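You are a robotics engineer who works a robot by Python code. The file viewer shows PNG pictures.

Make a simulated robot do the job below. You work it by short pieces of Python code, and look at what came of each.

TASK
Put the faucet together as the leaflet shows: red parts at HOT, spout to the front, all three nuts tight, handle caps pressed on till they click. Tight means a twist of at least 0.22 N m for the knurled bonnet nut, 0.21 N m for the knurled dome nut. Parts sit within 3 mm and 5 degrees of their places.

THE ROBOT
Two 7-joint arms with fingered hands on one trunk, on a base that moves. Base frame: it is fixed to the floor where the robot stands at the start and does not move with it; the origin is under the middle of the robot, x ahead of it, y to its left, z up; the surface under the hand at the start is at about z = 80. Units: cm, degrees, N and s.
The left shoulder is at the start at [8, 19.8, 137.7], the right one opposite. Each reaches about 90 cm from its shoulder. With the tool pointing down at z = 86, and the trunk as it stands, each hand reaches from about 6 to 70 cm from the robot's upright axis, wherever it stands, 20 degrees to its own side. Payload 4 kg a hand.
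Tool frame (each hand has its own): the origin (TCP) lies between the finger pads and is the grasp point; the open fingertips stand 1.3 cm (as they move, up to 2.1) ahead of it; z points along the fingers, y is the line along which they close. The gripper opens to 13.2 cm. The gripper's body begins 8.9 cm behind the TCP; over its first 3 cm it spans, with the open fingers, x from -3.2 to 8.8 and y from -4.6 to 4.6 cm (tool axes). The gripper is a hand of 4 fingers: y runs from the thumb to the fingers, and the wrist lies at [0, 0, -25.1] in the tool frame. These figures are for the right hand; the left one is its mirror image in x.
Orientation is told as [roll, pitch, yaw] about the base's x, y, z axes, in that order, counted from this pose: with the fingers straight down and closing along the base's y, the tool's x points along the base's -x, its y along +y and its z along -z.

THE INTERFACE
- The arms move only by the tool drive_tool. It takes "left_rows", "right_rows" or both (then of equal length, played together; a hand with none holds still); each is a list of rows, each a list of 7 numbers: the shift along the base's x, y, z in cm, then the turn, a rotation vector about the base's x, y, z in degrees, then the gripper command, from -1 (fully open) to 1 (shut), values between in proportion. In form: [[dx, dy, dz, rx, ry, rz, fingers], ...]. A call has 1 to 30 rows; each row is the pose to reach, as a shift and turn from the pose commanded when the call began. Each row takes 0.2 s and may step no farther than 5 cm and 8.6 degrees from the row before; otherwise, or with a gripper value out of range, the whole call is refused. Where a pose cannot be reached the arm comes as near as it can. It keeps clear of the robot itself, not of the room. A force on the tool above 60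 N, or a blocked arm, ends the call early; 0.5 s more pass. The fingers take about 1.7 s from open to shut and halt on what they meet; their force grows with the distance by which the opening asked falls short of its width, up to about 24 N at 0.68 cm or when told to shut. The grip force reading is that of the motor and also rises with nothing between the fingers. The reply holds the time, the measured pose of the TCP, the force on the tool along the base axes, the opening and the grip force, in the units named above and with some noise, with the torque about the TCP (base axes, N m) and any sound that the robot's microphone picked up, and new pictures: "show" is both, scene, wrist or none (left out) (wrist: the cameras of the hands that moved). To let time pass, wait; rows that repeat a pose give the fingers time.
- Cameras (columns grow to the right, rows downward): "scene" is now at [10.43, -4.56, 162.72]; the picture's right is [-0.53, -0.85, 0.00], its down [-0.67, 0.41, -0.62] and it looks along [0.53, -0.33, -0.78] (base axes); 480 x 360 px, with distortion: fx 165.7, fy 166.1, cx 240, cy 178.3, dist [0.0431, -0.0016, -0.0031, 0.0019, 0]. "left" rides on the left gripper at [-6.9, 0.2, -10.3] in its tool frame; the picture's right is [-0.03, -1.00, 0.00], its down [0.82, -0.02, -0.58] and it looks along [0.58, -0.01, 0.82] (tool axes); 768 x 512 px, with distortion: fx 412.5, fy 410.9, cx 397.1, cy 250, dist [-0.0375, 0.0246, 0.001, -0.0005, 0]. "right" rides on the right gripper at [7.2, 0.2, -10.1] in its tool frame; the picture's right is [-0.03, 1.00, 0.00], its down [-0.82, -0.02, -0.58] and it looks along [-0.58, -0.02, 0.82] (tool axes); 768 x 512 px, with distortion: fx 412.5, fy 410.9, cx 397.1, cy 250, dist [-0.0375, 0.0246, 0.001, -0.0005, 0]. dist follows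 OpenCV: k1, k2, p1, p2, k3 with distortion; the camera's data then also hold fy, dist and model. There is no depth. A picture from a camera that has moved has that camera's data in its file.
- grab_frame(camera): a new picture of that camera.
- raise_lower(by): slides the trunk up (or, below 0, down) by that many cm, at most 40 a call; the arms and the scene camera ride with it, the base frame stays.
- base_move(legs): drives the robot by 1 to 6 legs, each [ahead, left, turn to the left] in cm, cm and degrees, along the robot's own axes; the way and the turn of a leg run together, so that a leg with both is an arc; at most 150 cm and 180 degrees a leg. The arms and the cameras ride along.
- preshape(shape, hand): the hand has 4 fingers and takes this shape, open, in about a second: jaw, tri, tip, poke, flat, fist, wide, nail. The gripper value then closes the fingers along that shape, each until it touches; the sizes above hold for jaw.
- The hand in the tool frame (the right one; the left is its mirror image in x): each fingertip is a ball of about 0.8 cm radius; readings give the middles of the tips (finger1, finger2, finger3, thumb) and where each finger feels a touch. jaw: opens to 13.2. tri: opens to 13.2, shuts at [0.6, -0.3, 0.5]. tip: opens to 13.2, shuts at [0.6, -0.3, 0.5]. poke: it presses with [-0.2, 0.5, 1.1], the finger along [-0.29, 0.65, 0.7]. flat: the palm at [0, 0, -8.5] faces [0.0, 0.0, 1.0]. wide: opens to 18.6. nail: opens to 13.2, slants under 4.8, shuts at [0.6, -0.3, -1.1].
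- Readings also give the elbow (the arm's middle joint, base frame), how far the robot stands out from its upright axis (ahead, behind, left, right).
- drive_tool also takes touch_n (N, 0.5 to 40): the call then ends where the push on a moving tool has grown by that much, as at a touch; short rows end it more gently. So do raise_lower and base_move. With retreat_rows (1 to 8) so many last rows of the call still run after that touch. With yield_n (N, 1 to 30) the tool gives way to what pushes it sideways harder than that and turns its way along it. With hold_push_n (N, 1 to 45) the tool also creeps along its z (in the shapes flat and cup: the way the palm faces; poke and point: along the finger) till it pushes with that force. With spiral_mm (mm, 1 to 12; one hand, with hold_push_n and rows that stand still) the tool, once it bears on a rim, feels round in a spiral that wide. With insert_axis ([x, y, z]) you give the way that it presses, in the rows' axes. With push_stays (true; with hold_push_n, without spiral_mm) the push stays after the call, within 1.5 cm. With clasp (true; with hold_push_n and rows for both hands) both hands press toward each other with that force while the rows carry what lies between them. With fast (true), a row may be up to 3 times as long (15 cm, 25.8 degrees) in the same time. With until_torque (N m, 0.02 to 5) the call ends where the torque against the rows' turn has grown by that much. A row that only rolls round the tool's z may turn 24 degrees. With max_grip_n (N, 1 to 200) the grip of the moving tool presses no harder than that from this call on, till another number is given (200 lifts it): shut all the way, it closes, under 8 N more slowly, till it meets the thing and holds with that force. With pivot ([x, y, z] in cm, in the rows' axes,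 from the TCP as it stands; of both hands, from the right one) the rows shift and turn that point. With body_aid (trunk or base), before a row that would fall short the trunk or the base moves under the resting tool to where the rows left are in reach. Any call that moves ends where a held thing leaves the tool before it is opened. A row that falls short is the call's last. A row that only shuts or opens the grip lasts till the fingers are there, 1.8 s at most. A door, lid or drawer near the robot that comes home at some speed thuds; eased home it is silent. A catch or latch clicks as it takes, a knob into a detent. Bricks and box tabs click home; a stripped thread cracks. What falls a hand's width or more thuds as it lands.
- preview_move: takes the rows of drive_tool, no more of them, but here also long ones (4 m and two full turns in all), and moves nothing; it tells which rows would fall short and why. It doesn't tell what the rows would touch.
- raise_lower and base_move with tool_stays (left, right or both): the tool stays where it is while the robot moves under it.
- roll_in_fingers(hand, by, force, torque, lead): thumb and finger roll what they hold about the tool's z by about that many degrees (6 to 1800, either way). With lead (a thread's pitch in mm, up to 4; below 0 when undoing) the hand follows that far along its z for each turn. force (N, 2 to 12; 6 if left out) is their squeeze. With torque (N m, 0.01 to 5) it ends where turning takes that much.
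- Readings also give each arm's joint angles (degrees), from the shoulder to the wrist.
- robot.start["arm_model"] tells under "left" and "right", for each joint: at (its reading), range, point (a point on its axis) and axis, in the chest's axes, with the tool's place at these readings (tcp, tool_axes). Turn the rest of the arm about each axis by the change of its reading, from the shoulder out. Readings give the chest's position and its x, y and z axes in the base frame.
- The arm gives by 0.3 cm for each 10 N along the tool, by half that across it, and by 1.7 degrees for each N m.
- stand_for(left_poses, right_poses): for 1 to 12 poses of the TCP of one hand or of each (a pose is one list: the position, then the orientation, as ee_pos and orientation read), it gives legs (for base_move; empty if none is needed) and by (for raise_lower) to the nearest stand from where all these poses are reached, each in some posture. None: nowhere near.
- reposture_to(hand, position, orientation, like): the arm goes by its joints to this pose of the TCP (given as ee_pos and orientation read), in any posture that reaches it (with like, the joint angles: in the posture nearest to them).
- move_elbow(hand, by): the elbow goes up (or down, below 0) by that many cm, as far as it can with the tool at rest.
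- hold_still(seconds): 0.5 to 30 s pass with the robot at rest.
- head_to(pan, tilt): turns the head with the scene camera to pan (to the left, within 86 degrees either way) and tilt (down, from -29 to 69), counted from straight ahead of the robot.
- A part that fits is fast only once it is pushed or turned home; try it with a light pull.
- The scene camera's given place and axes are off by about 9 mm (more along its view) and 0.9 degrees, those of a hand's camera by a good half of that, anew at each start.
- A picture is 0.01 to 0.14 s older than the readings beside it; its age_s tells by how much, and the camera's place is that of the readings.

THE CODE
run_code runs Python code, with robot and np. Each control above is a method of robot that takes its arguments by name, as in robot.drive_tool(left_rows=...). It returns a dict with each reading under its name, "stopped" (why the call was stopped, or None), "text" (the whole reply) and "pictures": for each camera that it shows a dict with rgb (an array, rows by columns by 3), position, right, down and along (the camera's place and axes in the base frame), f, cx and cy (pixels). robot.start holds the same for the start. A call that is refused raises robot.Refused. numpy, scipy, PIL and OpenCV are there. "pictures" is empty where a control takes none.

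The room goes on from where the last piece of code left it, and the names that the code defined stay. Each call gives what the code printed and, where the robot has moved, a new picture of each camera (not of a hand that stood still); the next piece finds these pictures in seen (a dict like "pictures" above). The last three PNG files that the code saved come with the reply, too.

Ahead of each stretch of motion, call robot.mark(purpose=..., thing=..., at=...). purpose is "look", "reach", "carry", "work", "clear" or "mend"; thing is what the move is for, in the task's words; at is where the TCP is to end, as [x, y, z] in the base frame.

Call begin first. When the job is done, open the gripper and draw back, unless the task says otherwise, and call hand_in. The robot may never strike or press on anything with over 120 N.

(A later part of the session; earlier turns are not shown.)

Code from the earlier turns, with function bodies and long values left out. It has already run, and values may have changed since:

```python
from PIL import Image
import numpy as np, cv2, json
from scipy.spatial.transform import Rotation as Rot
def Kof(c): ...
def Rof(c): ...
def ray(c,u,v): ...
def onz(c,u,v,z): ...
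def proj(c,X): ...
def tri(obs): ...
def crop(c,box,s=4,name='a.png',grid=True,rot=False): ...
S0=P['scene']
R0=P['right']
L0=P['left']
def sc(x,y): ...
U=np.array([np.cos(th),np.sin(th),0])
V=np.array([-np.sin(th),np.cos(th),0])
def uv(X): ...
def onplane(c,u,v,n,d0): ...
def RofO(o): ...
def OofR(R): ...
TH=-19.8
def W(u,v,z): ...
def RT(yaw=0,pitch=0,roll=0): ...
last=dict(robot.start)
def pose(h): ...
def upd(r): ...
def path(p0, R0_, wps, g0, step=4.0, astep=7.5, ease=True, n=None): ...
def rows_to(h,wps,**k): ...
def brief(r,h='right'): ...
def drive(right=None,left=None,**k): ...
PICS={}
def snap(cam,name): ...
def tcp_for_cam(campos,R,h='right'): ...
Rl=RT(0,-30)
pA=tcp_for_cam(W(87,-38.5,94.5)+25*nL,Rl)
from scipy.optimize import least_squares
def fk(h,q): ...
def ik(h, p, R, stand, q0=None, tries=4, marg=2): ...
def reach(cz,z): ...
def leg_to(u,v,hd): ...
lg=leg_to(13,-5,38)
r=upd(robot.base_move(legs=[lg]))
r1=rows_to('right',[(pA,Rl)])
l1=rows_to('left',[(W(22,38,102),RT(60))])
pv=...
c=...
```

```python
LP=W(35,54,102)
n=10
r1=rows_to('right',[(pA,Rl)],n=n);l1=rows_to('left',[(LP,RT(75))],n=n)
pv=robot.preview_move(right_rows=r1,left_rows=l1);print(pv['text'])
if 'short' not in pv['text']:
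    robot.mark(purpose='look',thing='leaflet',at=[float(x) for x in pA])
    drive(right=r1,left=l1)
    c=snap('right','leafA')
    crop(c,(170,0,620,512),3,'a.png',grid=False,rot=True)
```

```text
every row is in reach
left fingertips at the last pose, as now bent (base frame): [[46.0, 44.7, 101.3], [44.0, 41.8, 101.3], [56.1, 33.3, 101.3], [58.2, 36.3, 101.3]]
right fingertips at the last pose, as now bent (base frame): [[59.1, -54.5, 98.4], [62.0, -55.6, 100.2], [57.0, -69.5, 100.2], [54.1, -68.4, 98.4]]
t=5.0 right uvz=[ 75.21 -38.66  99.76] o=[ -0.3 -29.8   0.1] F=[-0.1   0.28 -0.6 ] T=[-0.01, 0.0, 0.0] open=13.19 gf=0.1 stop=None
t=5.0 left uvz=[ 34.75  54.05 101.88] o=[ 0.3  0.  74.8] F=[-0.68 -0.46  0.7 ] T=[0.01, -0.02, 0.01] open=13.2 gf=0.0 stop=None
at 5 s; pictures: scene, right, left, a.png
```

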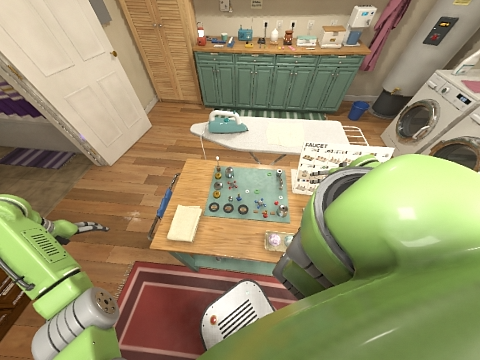

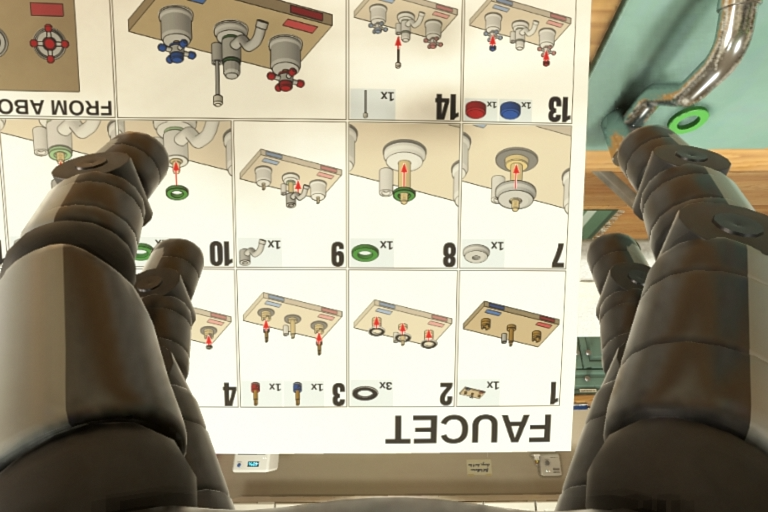

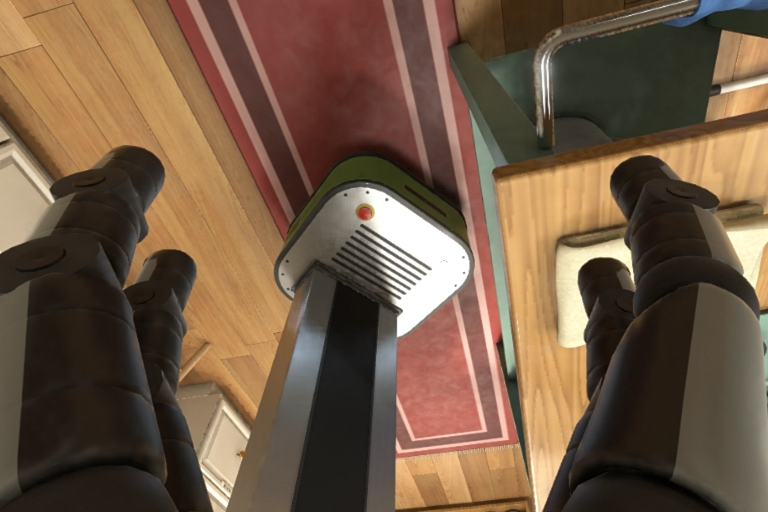

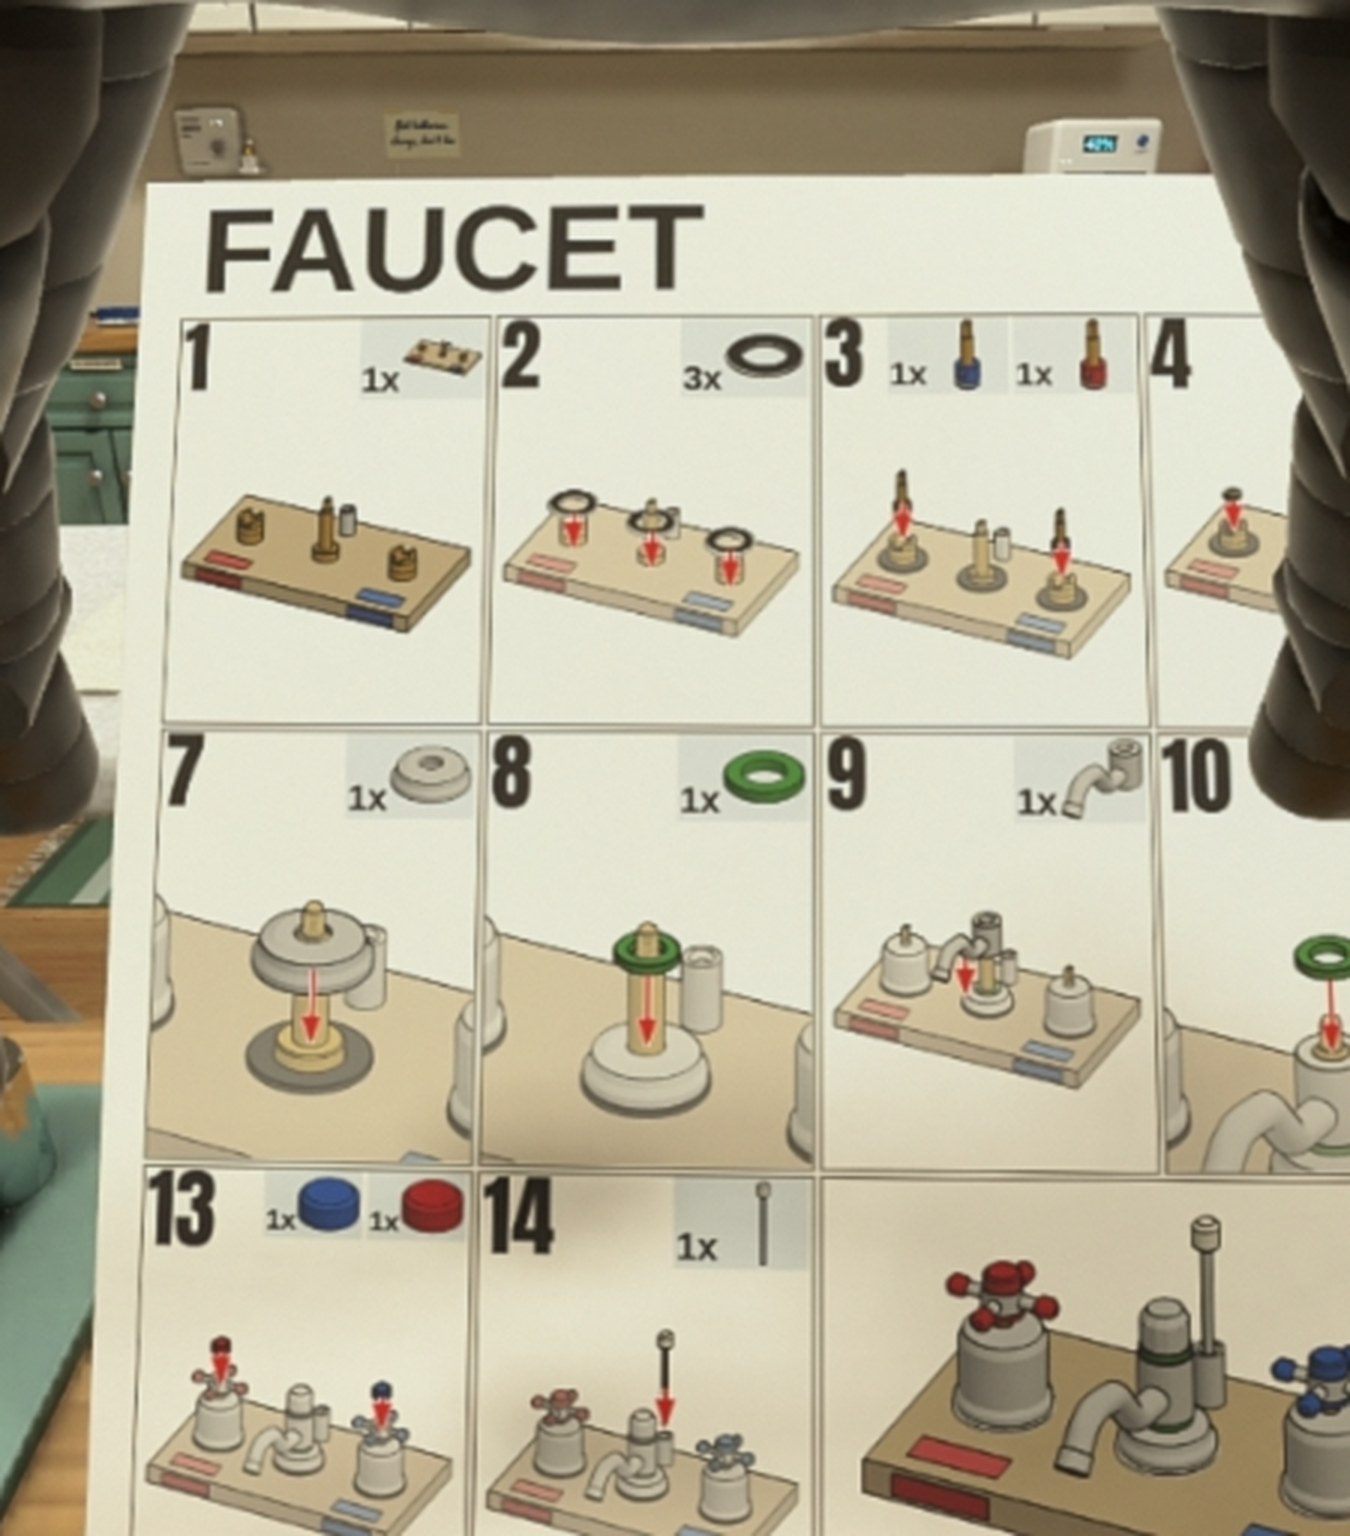

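```python
pB2=W(75.0,-58,98)
robot.mark(purpose='look',thing='leaflet',at=[float(x) for x in pB2])
drive(right=rows_to('right',[(pB2,Rl)]))
def avg(cam,name,n=4):
    cs=[snap(cam,name) for i in range(n)]
    c=dict(cs[-1]);c['rgb']=np.mean([x['rgb'] for x in cs],0).round().astype(np.uint8)
    for k in ('position','right','down','along'): c[k]=np.mean([x[k] for x in cs],0)
    print('pos sd',np.std([x['position'] for x in cs],0),'axis sd',np.std([x['along'] for x in cs],0)*57.3)
    PICS[name]=c;return c
c=avg('right','leafB')
crop(c,(170,0,620,512),3,'a.png',grid=False,rot=True)
print(last['text'])
```

```text
t=6.8 right uvz=[ 75.04 -54.29  98.51] o=[  0.2 -29.4   0. ] F=[ 0.15  0.16 -0.1 ] T=[-0.01, 0.0, -0.02] open=13.19 gf=0.0 stop=None
pos sd [0. 0. 0.] axis sd [0. 0. 0.]
t: 6.8
left_ee_pos: [51.0, 39.08, 101.88]
left_orientation: [0.4, 0.0, 55.0]
left_wrist_force: [-0.4, -0.1, -0.3]
left_torque: [0.01, 0.01, 0.03]
left_opening: 13.2
left_finger_force: 0.1
left_shape: jaw
left_fingertips: [[-1.84, 7.43, 0.47], [1.75, 7.39, 0.51], [1.81, -7.44, 0.51], [-1.77, -7.35, 0.53]]
left_joint angles: [15.9, 8.1, 50.9, 58.6, 107.1, 162.3, -141.9]
left_elbow: [27.08, 23.08, 115.72]
right_ee_pos: [52.21, -76.5, 98.51]
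right_orientation: [0.2, -29.4, -19.8]
right_wrist_force: [0.2, 0.1, -0.1]
right_torque: [-0.01, 0.0, -0.02]
right_opening: 13.19
right_finger_force: 0.0
right_shape: jaw
right_fingertips: [[1.79, 7.39, 0.47], [-1.73, 7.35, 0.53], [-1.81, -7.37, 0.47], [1.8, -7.4, 0.57]]
right_joint angles: [89.1, 26.7, 10.1, 76.1, 165.0, 114.1, 6.4]
right_elbow: [30.82, -44.34, 111.57]
right hand out of reach, approached as far as the arm can: row 6 (row 6: joint 3, 5 at its end (1 is at the shoulder); short by 2.7 cm and 1.0 degrees)
right joints allow a turn about the tool's z of: [160.0, -170.0]
trunk travel left (down, up): [-78.7, 5.3]
robot x, y, heading: [10.48, -8.82, 18.4]
stands out: [61.8, 27.5, 40.9, 85.7]
chest position: [10.56, -8.86, 138.09]
chest axes: [[0.95, 0.3121, -0.0013], [-0.3121, 0.95, 0.0012], [0.0017, -0.0007, 1.0]]
head pan, tilt: [-31.7, 51.5]
at 7 s; pictures: scene, right, a.png
```

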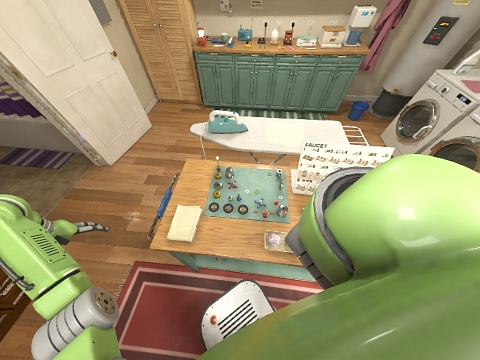

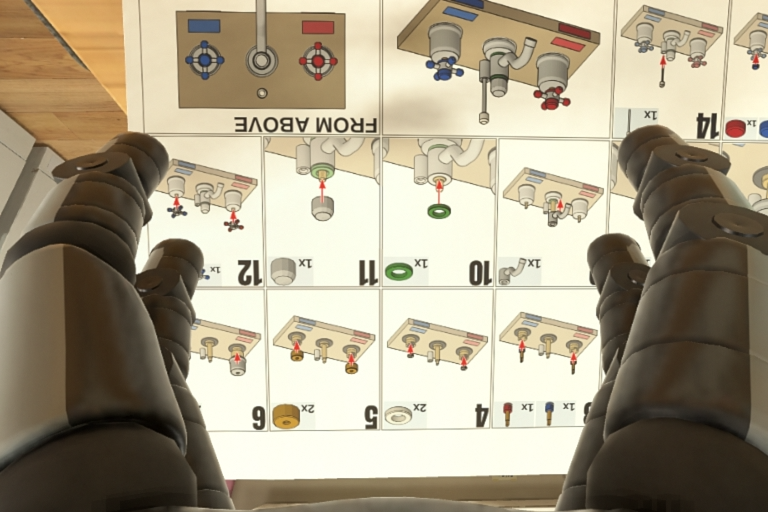

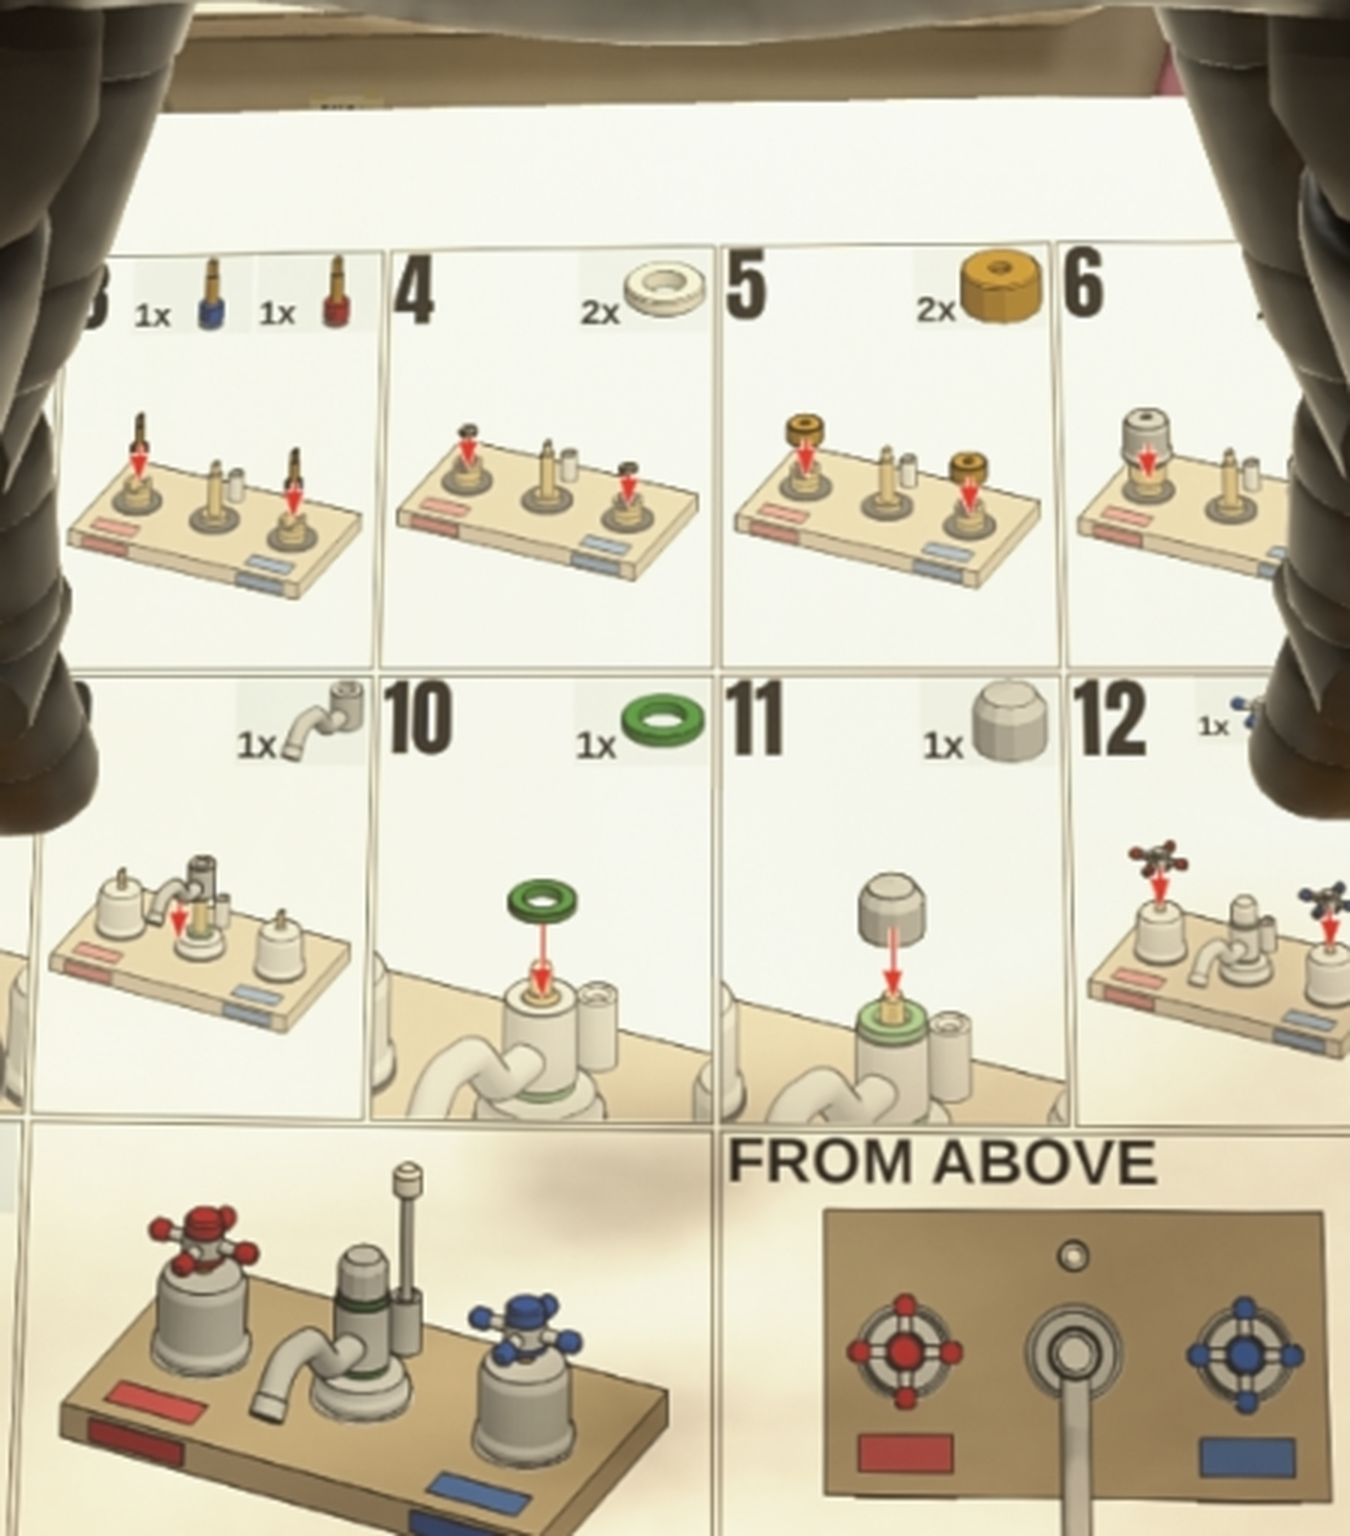

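```python
for k,c in PICS.items():
    if 'tcp' in c and k[0]!='l' or k.startswith('leaf'):
        p,R=c['tcp'];print(k,R.T@(c['position']-p),(R.T@Rof(c)).T.round(4).tolist())
p=W(57,-52,97)
robot.mark(purpose='look',thing='faucet base',at=[float(x) for x in p])
drive(right=rows_to('right',[(p,RT(0))]))
c=snap('right','f1');print(last['right_joint angles'])
crop(c,(170,30,620,330),3,'a.png')
```

```text
r1 [  7.21   0.32 -10.11] [[-0.0254, 0.9996, -0.002], [-0.8164, -0.0219, -0.577], [-0.5768, -0.0129, 0.8168]]
leafA [  7.06   0.22 -10.01] [[-0.0251, 0.9997, -0.0007], [-0.8147, -0.0209, -0.5795], [-0.5794, -0.0139, 0.815]]
leafB [  7.21   0.34 -10.12] [[-0.0243, 0.9997, 0.0005], [-0.8163, -0.0194, -0.5773], [-0.577, -0.0146, 0.8166]]
t=8.7 right uvz=[ 57.03 -52.03  97.12] o=[-0.1  0.1 -0.2] F=[ 0.06  0.13 -0.2 ] T=[0.0, 0.0, -0.01] open=13.19 gf=0.0 stop=None
[92.8, 5.3, 38.7, 72.5, 111.4, 157.9, -33.2]
at 9 s; pictures: scene, right, a.png
```

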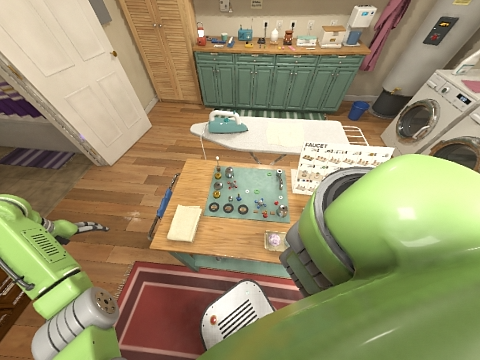

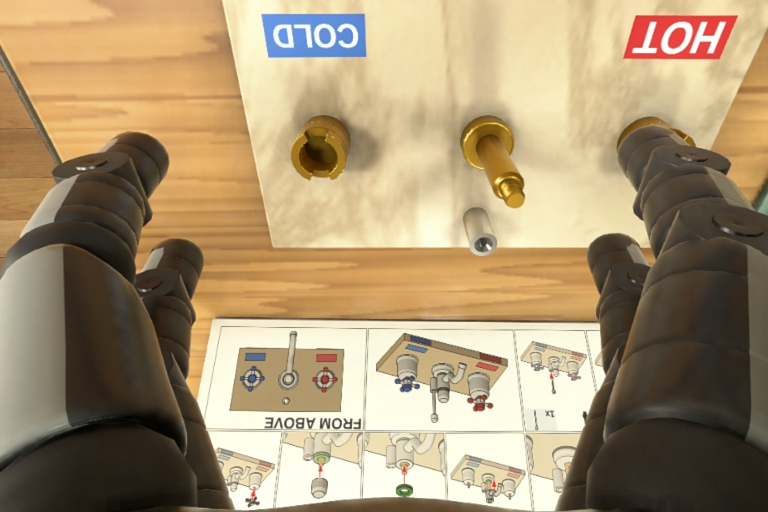

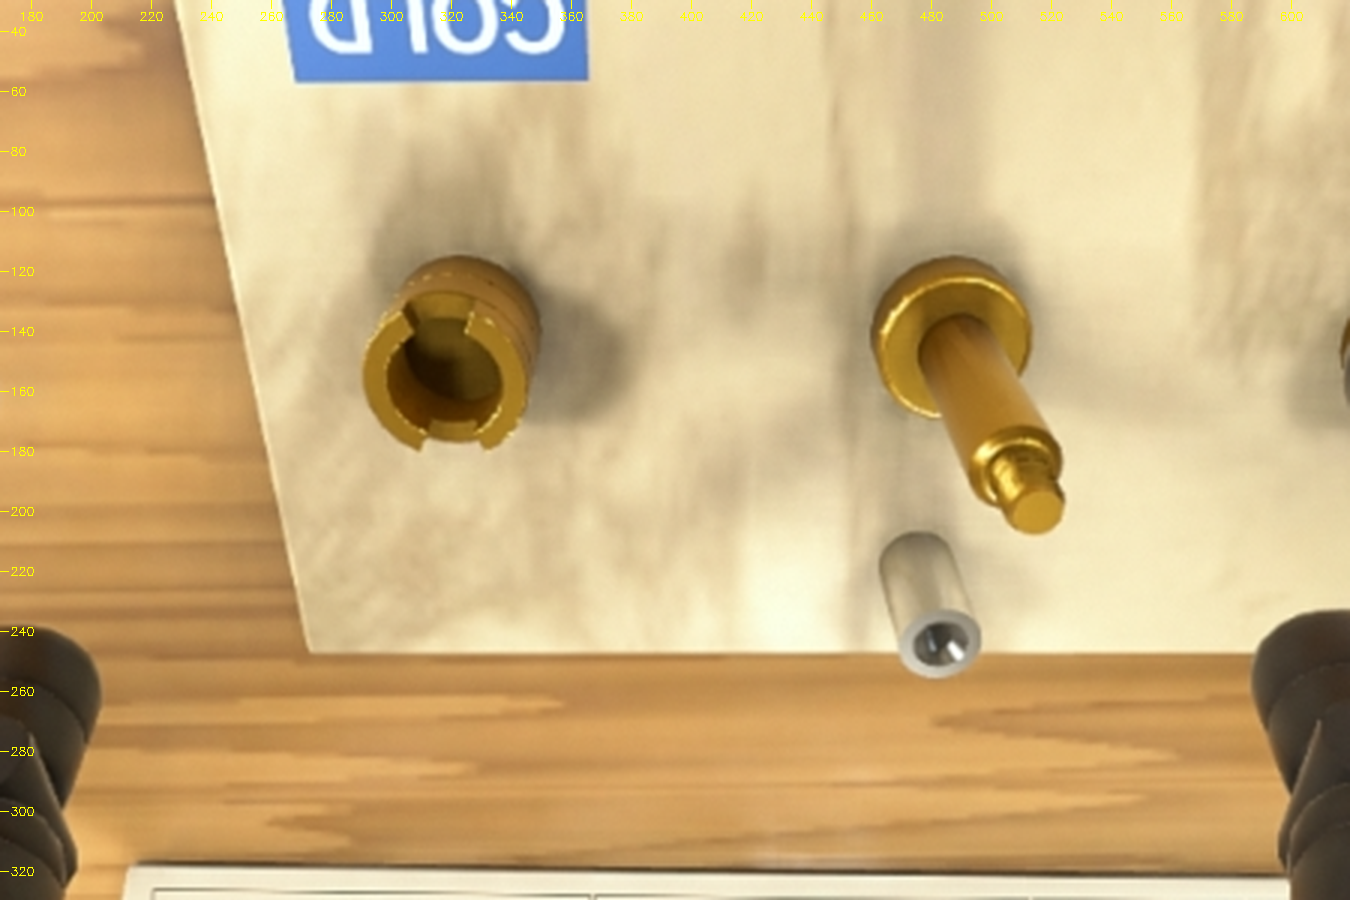

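```python
p=W(58,-39,97)
robot.mark(purpose='reach',thing='first gasket',at=[float(x) for x in W(65,0.6,82)])
drive(right=rows_to('right',[(p,RT(0))]))
c=snap('right','f2')
crop(c,(170,30,620,330),3,'a.png')
p=W(61,1,92)
r1=rows_to('right',[(W(60,-10,96),RT(0)),(p,RT(0))])
pv=robot.preview_move(right_rows=r1);print(pv['text'])
if 'short' not in pv['text']:
    drive(right=r1);c=snap('right','g1');print(last['right_joint angles'])
    Image.fromarray(c['rgb']).resize((1536,1024),Image.LANCZOS).save('b.png')
```

```text
t=10.6 right uvz=[ 57.95 -38.73  97.  ] o=[-0.1  0.   0.2] F=[ 0.58  1.06 -0.6 ] T=[0.03, 0.03, 0.02] open=13.19 gf=0.1 stop=None
every row is in reach
right fingertips at the last pose, as now bent (base frame): [[58.5, -12.3, 91.4], [61.9, -13.5, 91.5], [56.9, -27.4, 91.4], [53.5, -26.2, 91.4]]
t=13.8 right uvz=[61.01  0.79 91.93] o=[-0.2  0.   0.2] F=[ 0.02 -0.63 -1.2 ] T=[-0.02, -0.07, 0.0] open=13.19 gf=0.0 stop=None
[9.6, -11.3, 27.4, 100.1, 112.1, 157.0, 50.2]
at 14 s; pictures: scene, right, a.png, b.png
```

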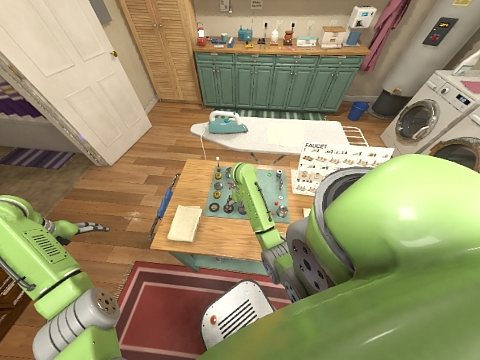

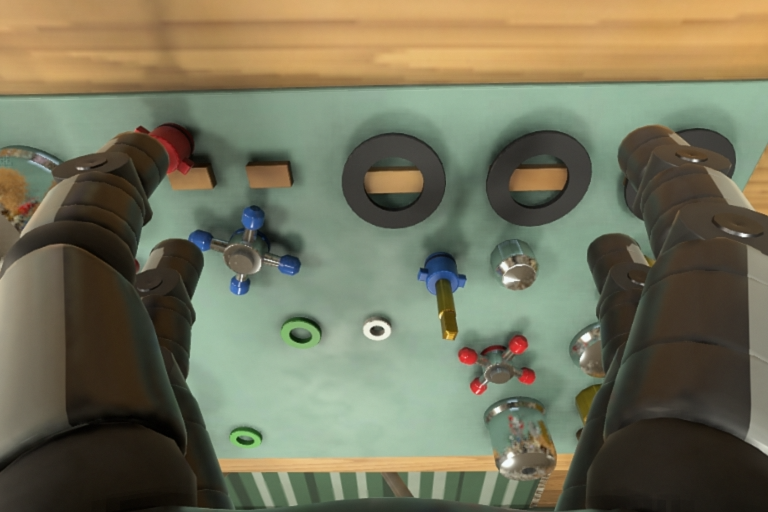

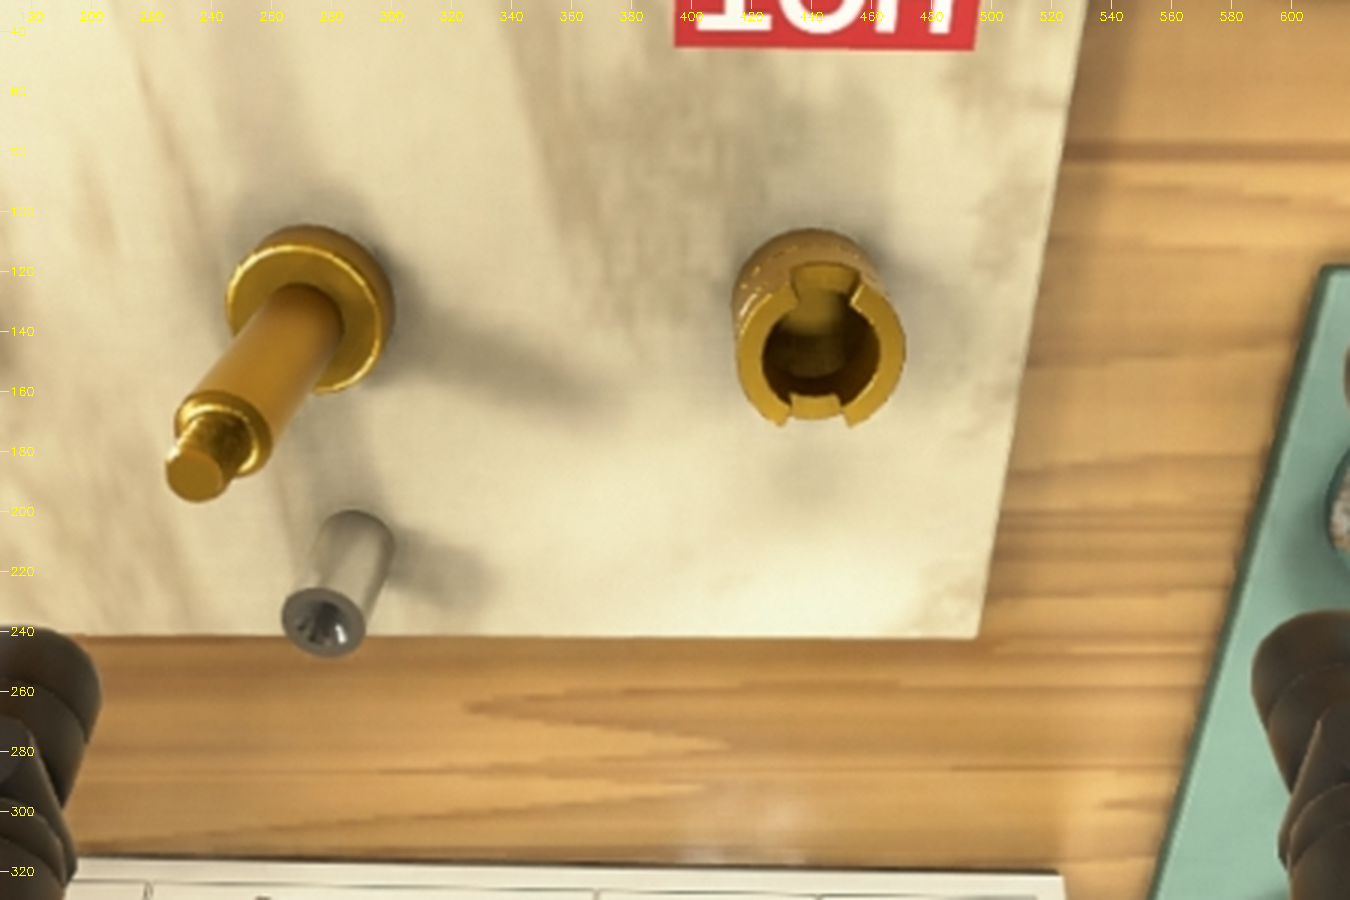

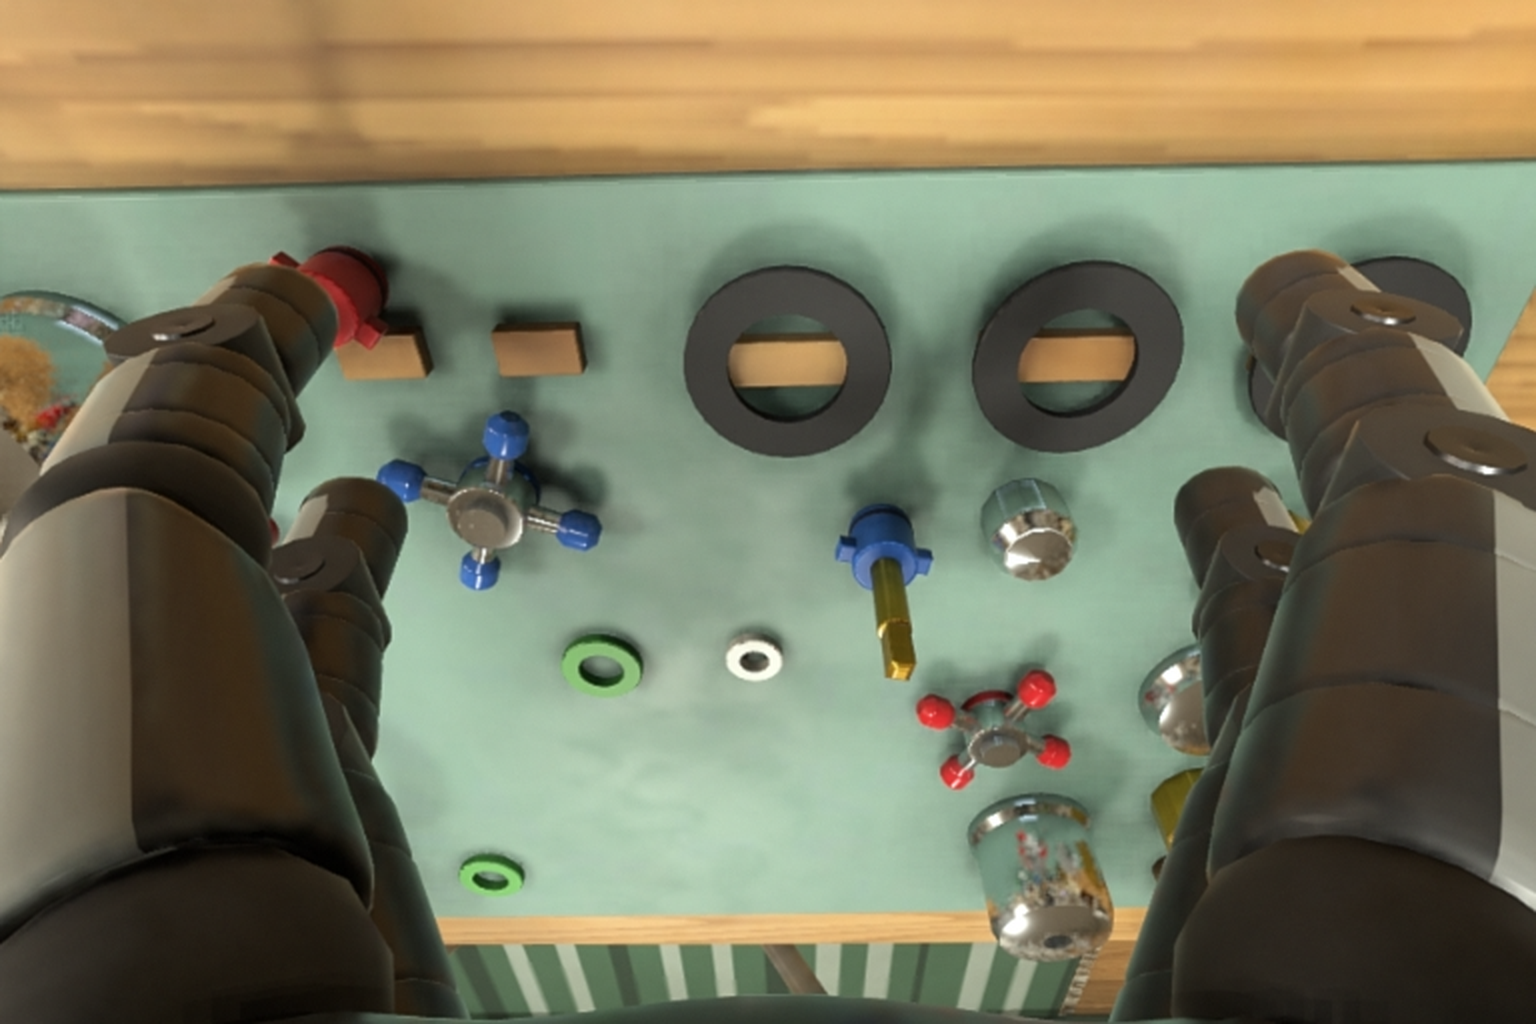

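```python
PICS['R0']=dict(R0);PICS['R0']['tcp']=(np.array(robot.start['right_ee_pos']),RofO(robot.start['right_orientation']))
names=['R0','r1','leafA','leafB','f1','f2','g1']
for k in names:
    c=PICS[k];p,R=c['tcp'];print(k,R.T@(c['position']-p),np.degrees(Rot.from_matrix((R.T@Rof(c))@(PICS['R0']['tcp'][1].T@Rof(R0)).T).as_rotvec()))
fm=np.full((512,768),255,np.uint8)
cv2.fillPoly(fm,[np.array([(0,240),(45,160),(120,122),(178,140),(168,228),(212,240),(200,380),(245,490),(550,490),(595,380),(578,236),(622,222),(610,130),(660,116),(740,150),(768,195),(768,512),(0,512)])],0)
sift=cv2.SIFT_create(contrastThreshold=0.008)
KP={}
for k in names:
    g=cv2.cvtColor(PICS[k]['rgb'],cv2.COLOR_RGB2GRAY);KP[k]=sift.detectAndCompute(g,fm)
M=[]
import itertools
for a,b in itertools.combinations(names,2):
    ms=cv2.BFMatcher().knnMatch(KP[a][1],KP[b][1],k=2);n=0
    for m1,m2 in ms:
        if m1.distance<.75*m2.distance:
            pa=np.array(KP[a][0][m1.queryIdx].pt)-.25;pb=np.array(KP[b][0][m1.trainIdx].pt)-.25
            X,e=tri([(PICS[a],*pa),(PICS[b],*pb)])
            if max(np.abs(e).max(),0)<8 and 76<X[2]<112 and 35<X@U<100: M.append((a,b,pa,pb,X));n+=1
    if n:print(a,b,n)
```

```text
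R0 [  7.17   0.26 -10.17] [-0. -0. -0.]
r1 [  7.21   0.32 -10.11] [-0.17  0.12  0.03]
leafA [  7.06   0.22 -10.01] [-0.09 -0.06  0.02]
leafB [  7.21   0.34 -10.12] [-0.02  0.1  -0.03]
f1 [  7.18   0.34 -10.09] [-0.05 -0.04  0.08]
f2 [  7.23   0.25 -10.15] [-0.13  0.13 -0.03]
g1 [  7.21   0.16 -10.07] [-0.2   0.11 -0.  ]
R0 r1 20
R0 leafA 16
R0 f1 3
R0 f2 33
R0 g1 7
r1 leafA 4
r1 f1 1
r1 f2 9
r1 g1 27
leafA leafB 324
leafA f1 105
leafA f2 157
leafA g1 1
leafB f1 167
leafB f2 108
f1 f2 163
f2 g1 2
at 14 s; pictures: none, as the robot has not moved
```

```python
def und(c,pts):
    return cv2.undistortPointsIter(np.array(pts,float).reshape(-1,1,2),Kof(c),np.array(c['dist'],float),None,None,(3,50,1e-9))[:,0]
def orth(R):
    u,s,vt=np.linalg.svd(R);return u@vt
# nominal mount: camera in tool frame
Rm=orth(np.mean([PICS[k]['tcp'][1].T@Rof(PICS[k]) for k in names],0));tm=np.mean([PICS[k]['tcp'][1].T@(PICS[k]['position']-PICS[k]['tcp'][0]) for k in names],0)
print(tm,Rm.T.round(4))
ia=np.array([names.index(m[0]) for m in M]);ib=np.array([names.index(m[1]) for m in M])
na=np.c_[und(R0,[m[2] for m in M]),np.ones(len(M))];nb=np.c_[und(R0,[m[3] for m in M]),np.ones(len(M))]
def cams(x,names):
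    dR=Rot.from_rotvec(np.radians(x[3:6])).as_matrix();C=[];Rs=[]
    for i,k in enumerate(names):
        c=PICS[k];R=orth(Rof(c));e=x[6+6*i:12+6*i]
        Rt=R@Rm.T
        C.append(c['position']+Rt@x[:3]+e[:3]);Rs.append(Rot.from_rotvec(np.radians(e[3:])).as_matrix()@Rt@dR@Rm)
    return np.array(C),np.array(Rs)
def res(x,sp=.05,sr=.06):
    C,Rs=cams(x,names)
    da=np.einsum('nij,nj->ni',Rs[ia],na);db=np.einsum('nij,nj->ni',Rs[ib],nb)
    da/=np.linalg.norm(da,axis=1)[:,None];db/=np.linalg.norm(db,axis=1)[:,None]
    b=C[ib]-C[ia];b/=np.linalg.norm(b,axis=1)[:,None]
    t=np.einsum('ni,ni->n',np.cross(da,db),b)/np.sqrt(np.sum(np.cross(da,b)**2,1)+np.sum(np.cross(db,b)**2,1))*412
    e=x[6:].reshape(-1,6)
    return np.r_[np.arcsinh(t/.5)/np.sqrt(1+abs(t)/1.0)*1.0,x[:3]/.4,x[3:6]/.4,(e[:,:3]/sp).ravel(),(e[:,3:]/sr).ravel()],t
s=least_squares(lambda x:res(x)[0],np.zeros(6+6*len(names)))
print(s.x[:6],np.sqrt(np.diag(np.linalg.inv(s.jac.T@s.jac)))[:6]);print(s.x[6:].reshape(-1,6))
print(np.median(abs(res(s.x)[1])),np.median(abs(res(0*s.x)[1])))
XC=s.x[:6].copy()
def toolcam(x):
    R=Rot.from_rotvec(np.radians(x[3:6])).as_matrix()@Rm
    c={k:R0[k] for k in ('f','fy','cx','cy','dist')};c.update(position=tm+x[:3],right=R[:,0],down=R[:,1],along=R[:,2]);return c
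def sphere_outline(c,X,r,n=60):
    d=np.array(X)-c['position'];L=np.linalg.norm(d);d/=L;a=np.cross(d,[0,0,1.]);a/=np.linalg.norm(a);b=np.cross(d,a)
    t=np.linspace(0,2*np.pi,n);s_=r/L
    return proj(c,c['position']+np.sqrt(1-s_*s_)*d+s_*(np.outer(np.cos(t),a)+np.outer(np.sin(t),b)))
def overlay(c,box,s,curves,name,cols=None):
    crop(c,box,s,name);a=np.array(Image.open(name))
    for i,cu in enumerate(curves):
        col=(cols[i] if cols else (0,255,255))
        for p in np.atleast_2d(cu):
            if np.all(np.isfinite(p)) and abs(p).max()<5000: cv2.circle(a,(int(round((p[0]-box[0]+.5)*s-.5)),int(round((p[1]-box[1]+.5)*s-.5))),1,col,-1)
    Image.fromarray(a).save(name)
ft=last['right_fingertips']
cur=[sphere_outline(toolcam(XC),f,.8) for f in ft]+[sphere_outline(toolcam(XC*0),f,.8) for f in ft]
cols=[(0,255,255)]*4+[(255,0,255)]*4
overlay(PICS['leafB'],(70,110,230,310),5,cur,'a.png',cols);overlay(PICS['leafB'],(560,110,720,310),5,cur,'b.png',cols)
```

```text
[  7.18   0.27 -10.1 ] [[-0.02  1.   -0.  ]
 [-0.82 -0.02 -0.58]
 [-0.58 -0.01  0.82]]
[-0.79 -0.18 -0.64 -0.35  0.2  -0.77] [0.08 0.11 0.13 0.09 0.12 0.07]
[[ 0.03  0.04 -0.02  0.02  0.02  0.04]
 [-0.01 -0.01 -0.03 -0.01  0.03 -0.01]
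 [-0.05  0.01 -0.02  0.01  0.03 -0.01]
 [ 0.02 -0.03  0.01  0.   -0.03 -0.03]
 [-0.01  0.03  0.04  0.   -0.02  0.05]
 [ 0.01 -0.06 -0.03 -0.03  0.01 -0.02]
 [-0.    0.01  0.04  0.   -0.04 -0.  ]]
0.11539735237801159 1.2297434945844272
at 14 s; pictures: a.png, b.png
```

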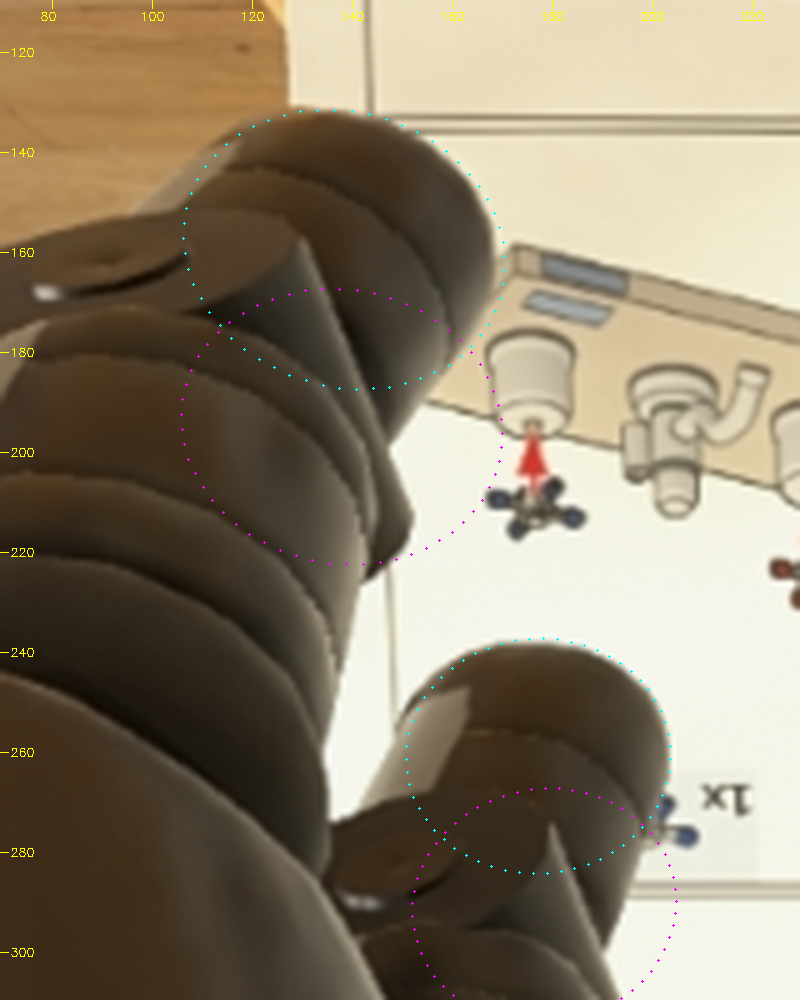

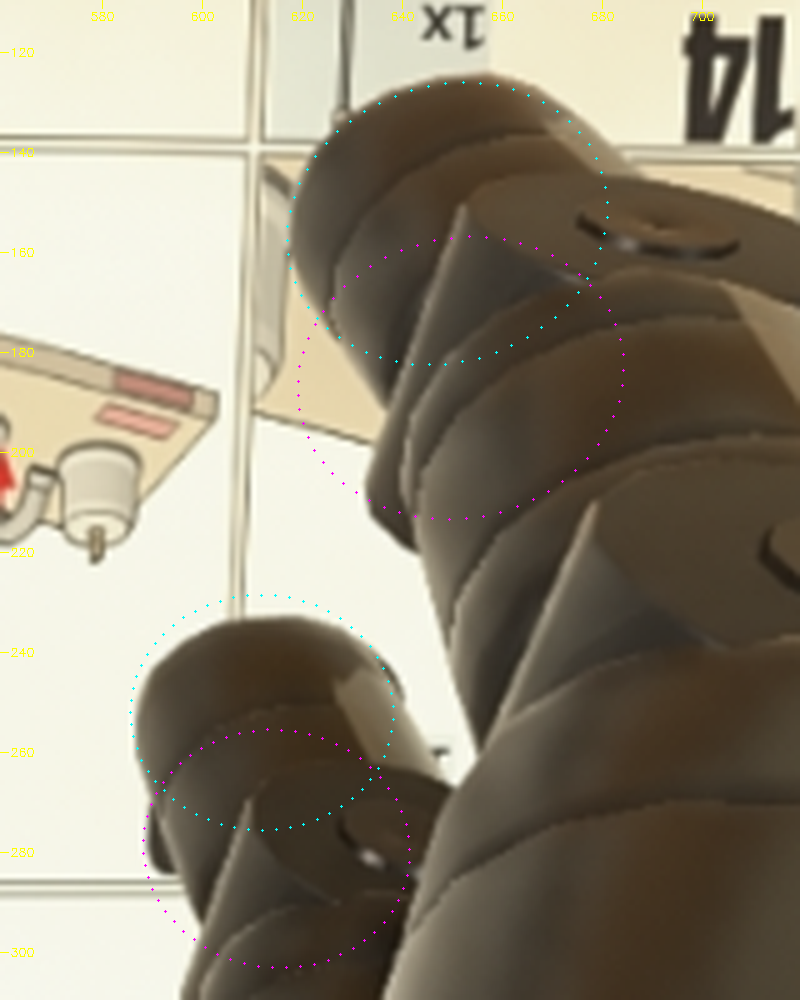

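```python
s2=least_squares(lambda x:res(x,.002,.002)[0],s.x*np.r_[np.ones(6),np.zeros(42)]);print(s2.x[:6],np.median(abs(res(s2.x)[1])))
VC={k:s.x[6+6*i:12+6*i] for i,k in enumerate(names)}
def cal(k):
    c=PICS[k] if isinstance(k,str) else k
    e=VC.get(k,np.zeros(6)) if isinstance(k,str) else np.zeros(6)
    Rt=orth(Rof(c))@Rm.T;dR=Rot.from_rotvec(np.radians(XC[3:6])).as_matrix()
    R=Rot.from_rotvec(np.radians(e[3:])).as_matrix()@Rt@dR@Rm
    d=dict(c);d.update(position=c['position']+Rt@XC[:3]+e[:3],right=R[:,0],down=R[:,1],along=R[:,2],ctcp=(c['position']-Rt@tm+e[:3],Rt));return d
from scipy.ndimage import map_coordinates,gaussian_filter
def circ(u,v,z,r,a0=0,a1=360,n=72):
    t=np.radians(np.linspace(a0,a1,n));return W(u,v,z)+r*(np.outer(np.cos(t),U)+np.outer(np.sin(t),V))
def edges(c,P3,P3o,rng):
    p=proj(c,P3);q=proj(c,P3o);t=np.gradient(p,axis=0);t/=np.linalg.norm(t,axis=1)[:,None]+1e-9;nn=np.c_[t[:,1],-t[:,0]]
    ss=np.arange(-rng,rng+.01,.25);pts=p[:,None]+ss[None,:,None]*nn[:,None]
    im=c.setdefault('_g',None)
    if im is None: im=c['_g']=gaussian_filter(c['rgb'].astype(float),(.6,.6,0))
    prof=np.stack([map_coordinates(im[...,k],[pts[...,1],pts[...,0]],order=1,mode='nearest') for k in range(3)],-1)
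    g=np.linalg.norm(prof[:,4:]-prof[:,:-4],axis=-1);g=gaussian_filter(g,(0,1.2));sm=ss[2:-2]
    i=np.argmax(g*np.exp(-(sm/(1.5*rng))**2),1);ok=(i>0)&(i<len(sm)-1)&(g[np.arange(len(i)),i]>6)&(p[:,0]>2)&(p[:,0]<765)&(p[:,1]>2)&(p[:,1]<509)
    return p+sm[i][:,None]*nn,nn,ok
def fitc(items,x0,fix=(),rngs=(4,2.5,1.5),mask=None,verbose=True):
    # items: (cam, fn(x)->3D points); x0 dict
    keys=[k for k in x0 if k not in fix];x=dict(x0)
    for rng in rngs:
        E=[]
        for c,fn in items:
            e,nn,ok=edges(c,fn(x),fn(x),rng)
            if mask is not None: ok&=mask[np.clip(e[:,1].astype(int),0,511),np.clip(e[:,0].astype(int),0,767)]>0
            E.append((e,nn,ok))
        def f(y):
            xx=dict(x);xx.update(zip(keys,y))
            return np.concatenate([np.sum((proj(c,fn(xx))-e)*nn,1)[ok] for (c,fn),(e,nn,ok) in zip(items,E)])
        s_=least_squares(f,[x[k] for k in keys],loss='cauchy',f_scale=.4);x.update(zip(keys,map(float,s_.x)))
    if verbose: print({k:round(v,3) for k,v in x.items()},'n',len(s_.fun),'med',np.median(abs(s_.fun)).round(2))
    return x
def triuv(*obs):
    X,e=tri([(cal(k),u,v) for k,u,v in obs]);print(uv(X),e);return uv(X)
print('gasket');triuv(('g1',394,180),('r1',526,238),('R0',560,370))
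print('post top');triuv(('f1',514.5,199.5),('f2',234,188))
print('rod holder');triuv(('f1',482.5,244),('f2',277,237))
print('base corner');triuv(('f2',495,242),('R0',243,331))
print('green');triuv(('g1',300.5,332),('r1',366.5,288.5),('R0',450,417.5))
print('white');triuv(('g1',376.5,329),('r1',418.5,314.5),('R0',495,425.5))
print('cork');triuv(('g1',292,187),('r1',473.5,201))
print('red stem');triuv(('r1',440.5,163),('R0',475.5,379))
print('blue stem');triuv(('g1',449.5,335),('r1',511,349),('R0',569,456))
crop(PICS['f2'],(380,0,540,180),6,'a.png');crop(PICS['f1'],(250,0,410,190),6,'b.png')
```

```text
[-0.58 -0.2  -0.83 -0.57  0.85 -0.66] 0.35829984431825507
gasket
[64.61  0.65 81.72] [array([-0.2,  1.2]), array([ 0.5, -0.2]), array([-0.1, -0.4])]
post top
[ 60.04 -46.26  90.47] [array([ 0. , -0.1]), array([0. , 0.1])]
rod holder
[ 65.85 -46.37  85.75] [array([-0. ,  0.1]), array([ 0. , -0.1])]
base corner
[ 68.73 -31.4   82.3 ] [array([0., 0.]), array([-0., -0.])]
green
[77.17 -6.43 81.09] [array([0.4, 0.2]), array([ 0. , -0.8]), array([-0.1,  0.4])]
white
[76.72 -0.75 81.29] [array([0.4, 0.3]), array([ 0.5, -0.5]), array([-0.4,  0.2])]
cork
[64.83 -5.09 81.69] [array([-0.4, -1.3]), array([-0.4,  0.9])]
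red stem
[ 62.45 -11.18  87.33] [array([-0.5, -0.2]), array([0.4, 0. ])]
blue stem
[70.93  3.57 87.37] [array([0.6, 0.2]), array([ 0.2, -0.7]), array([-0.3,  0.5])]
at 14 s; pictures: a.png, b.png
```

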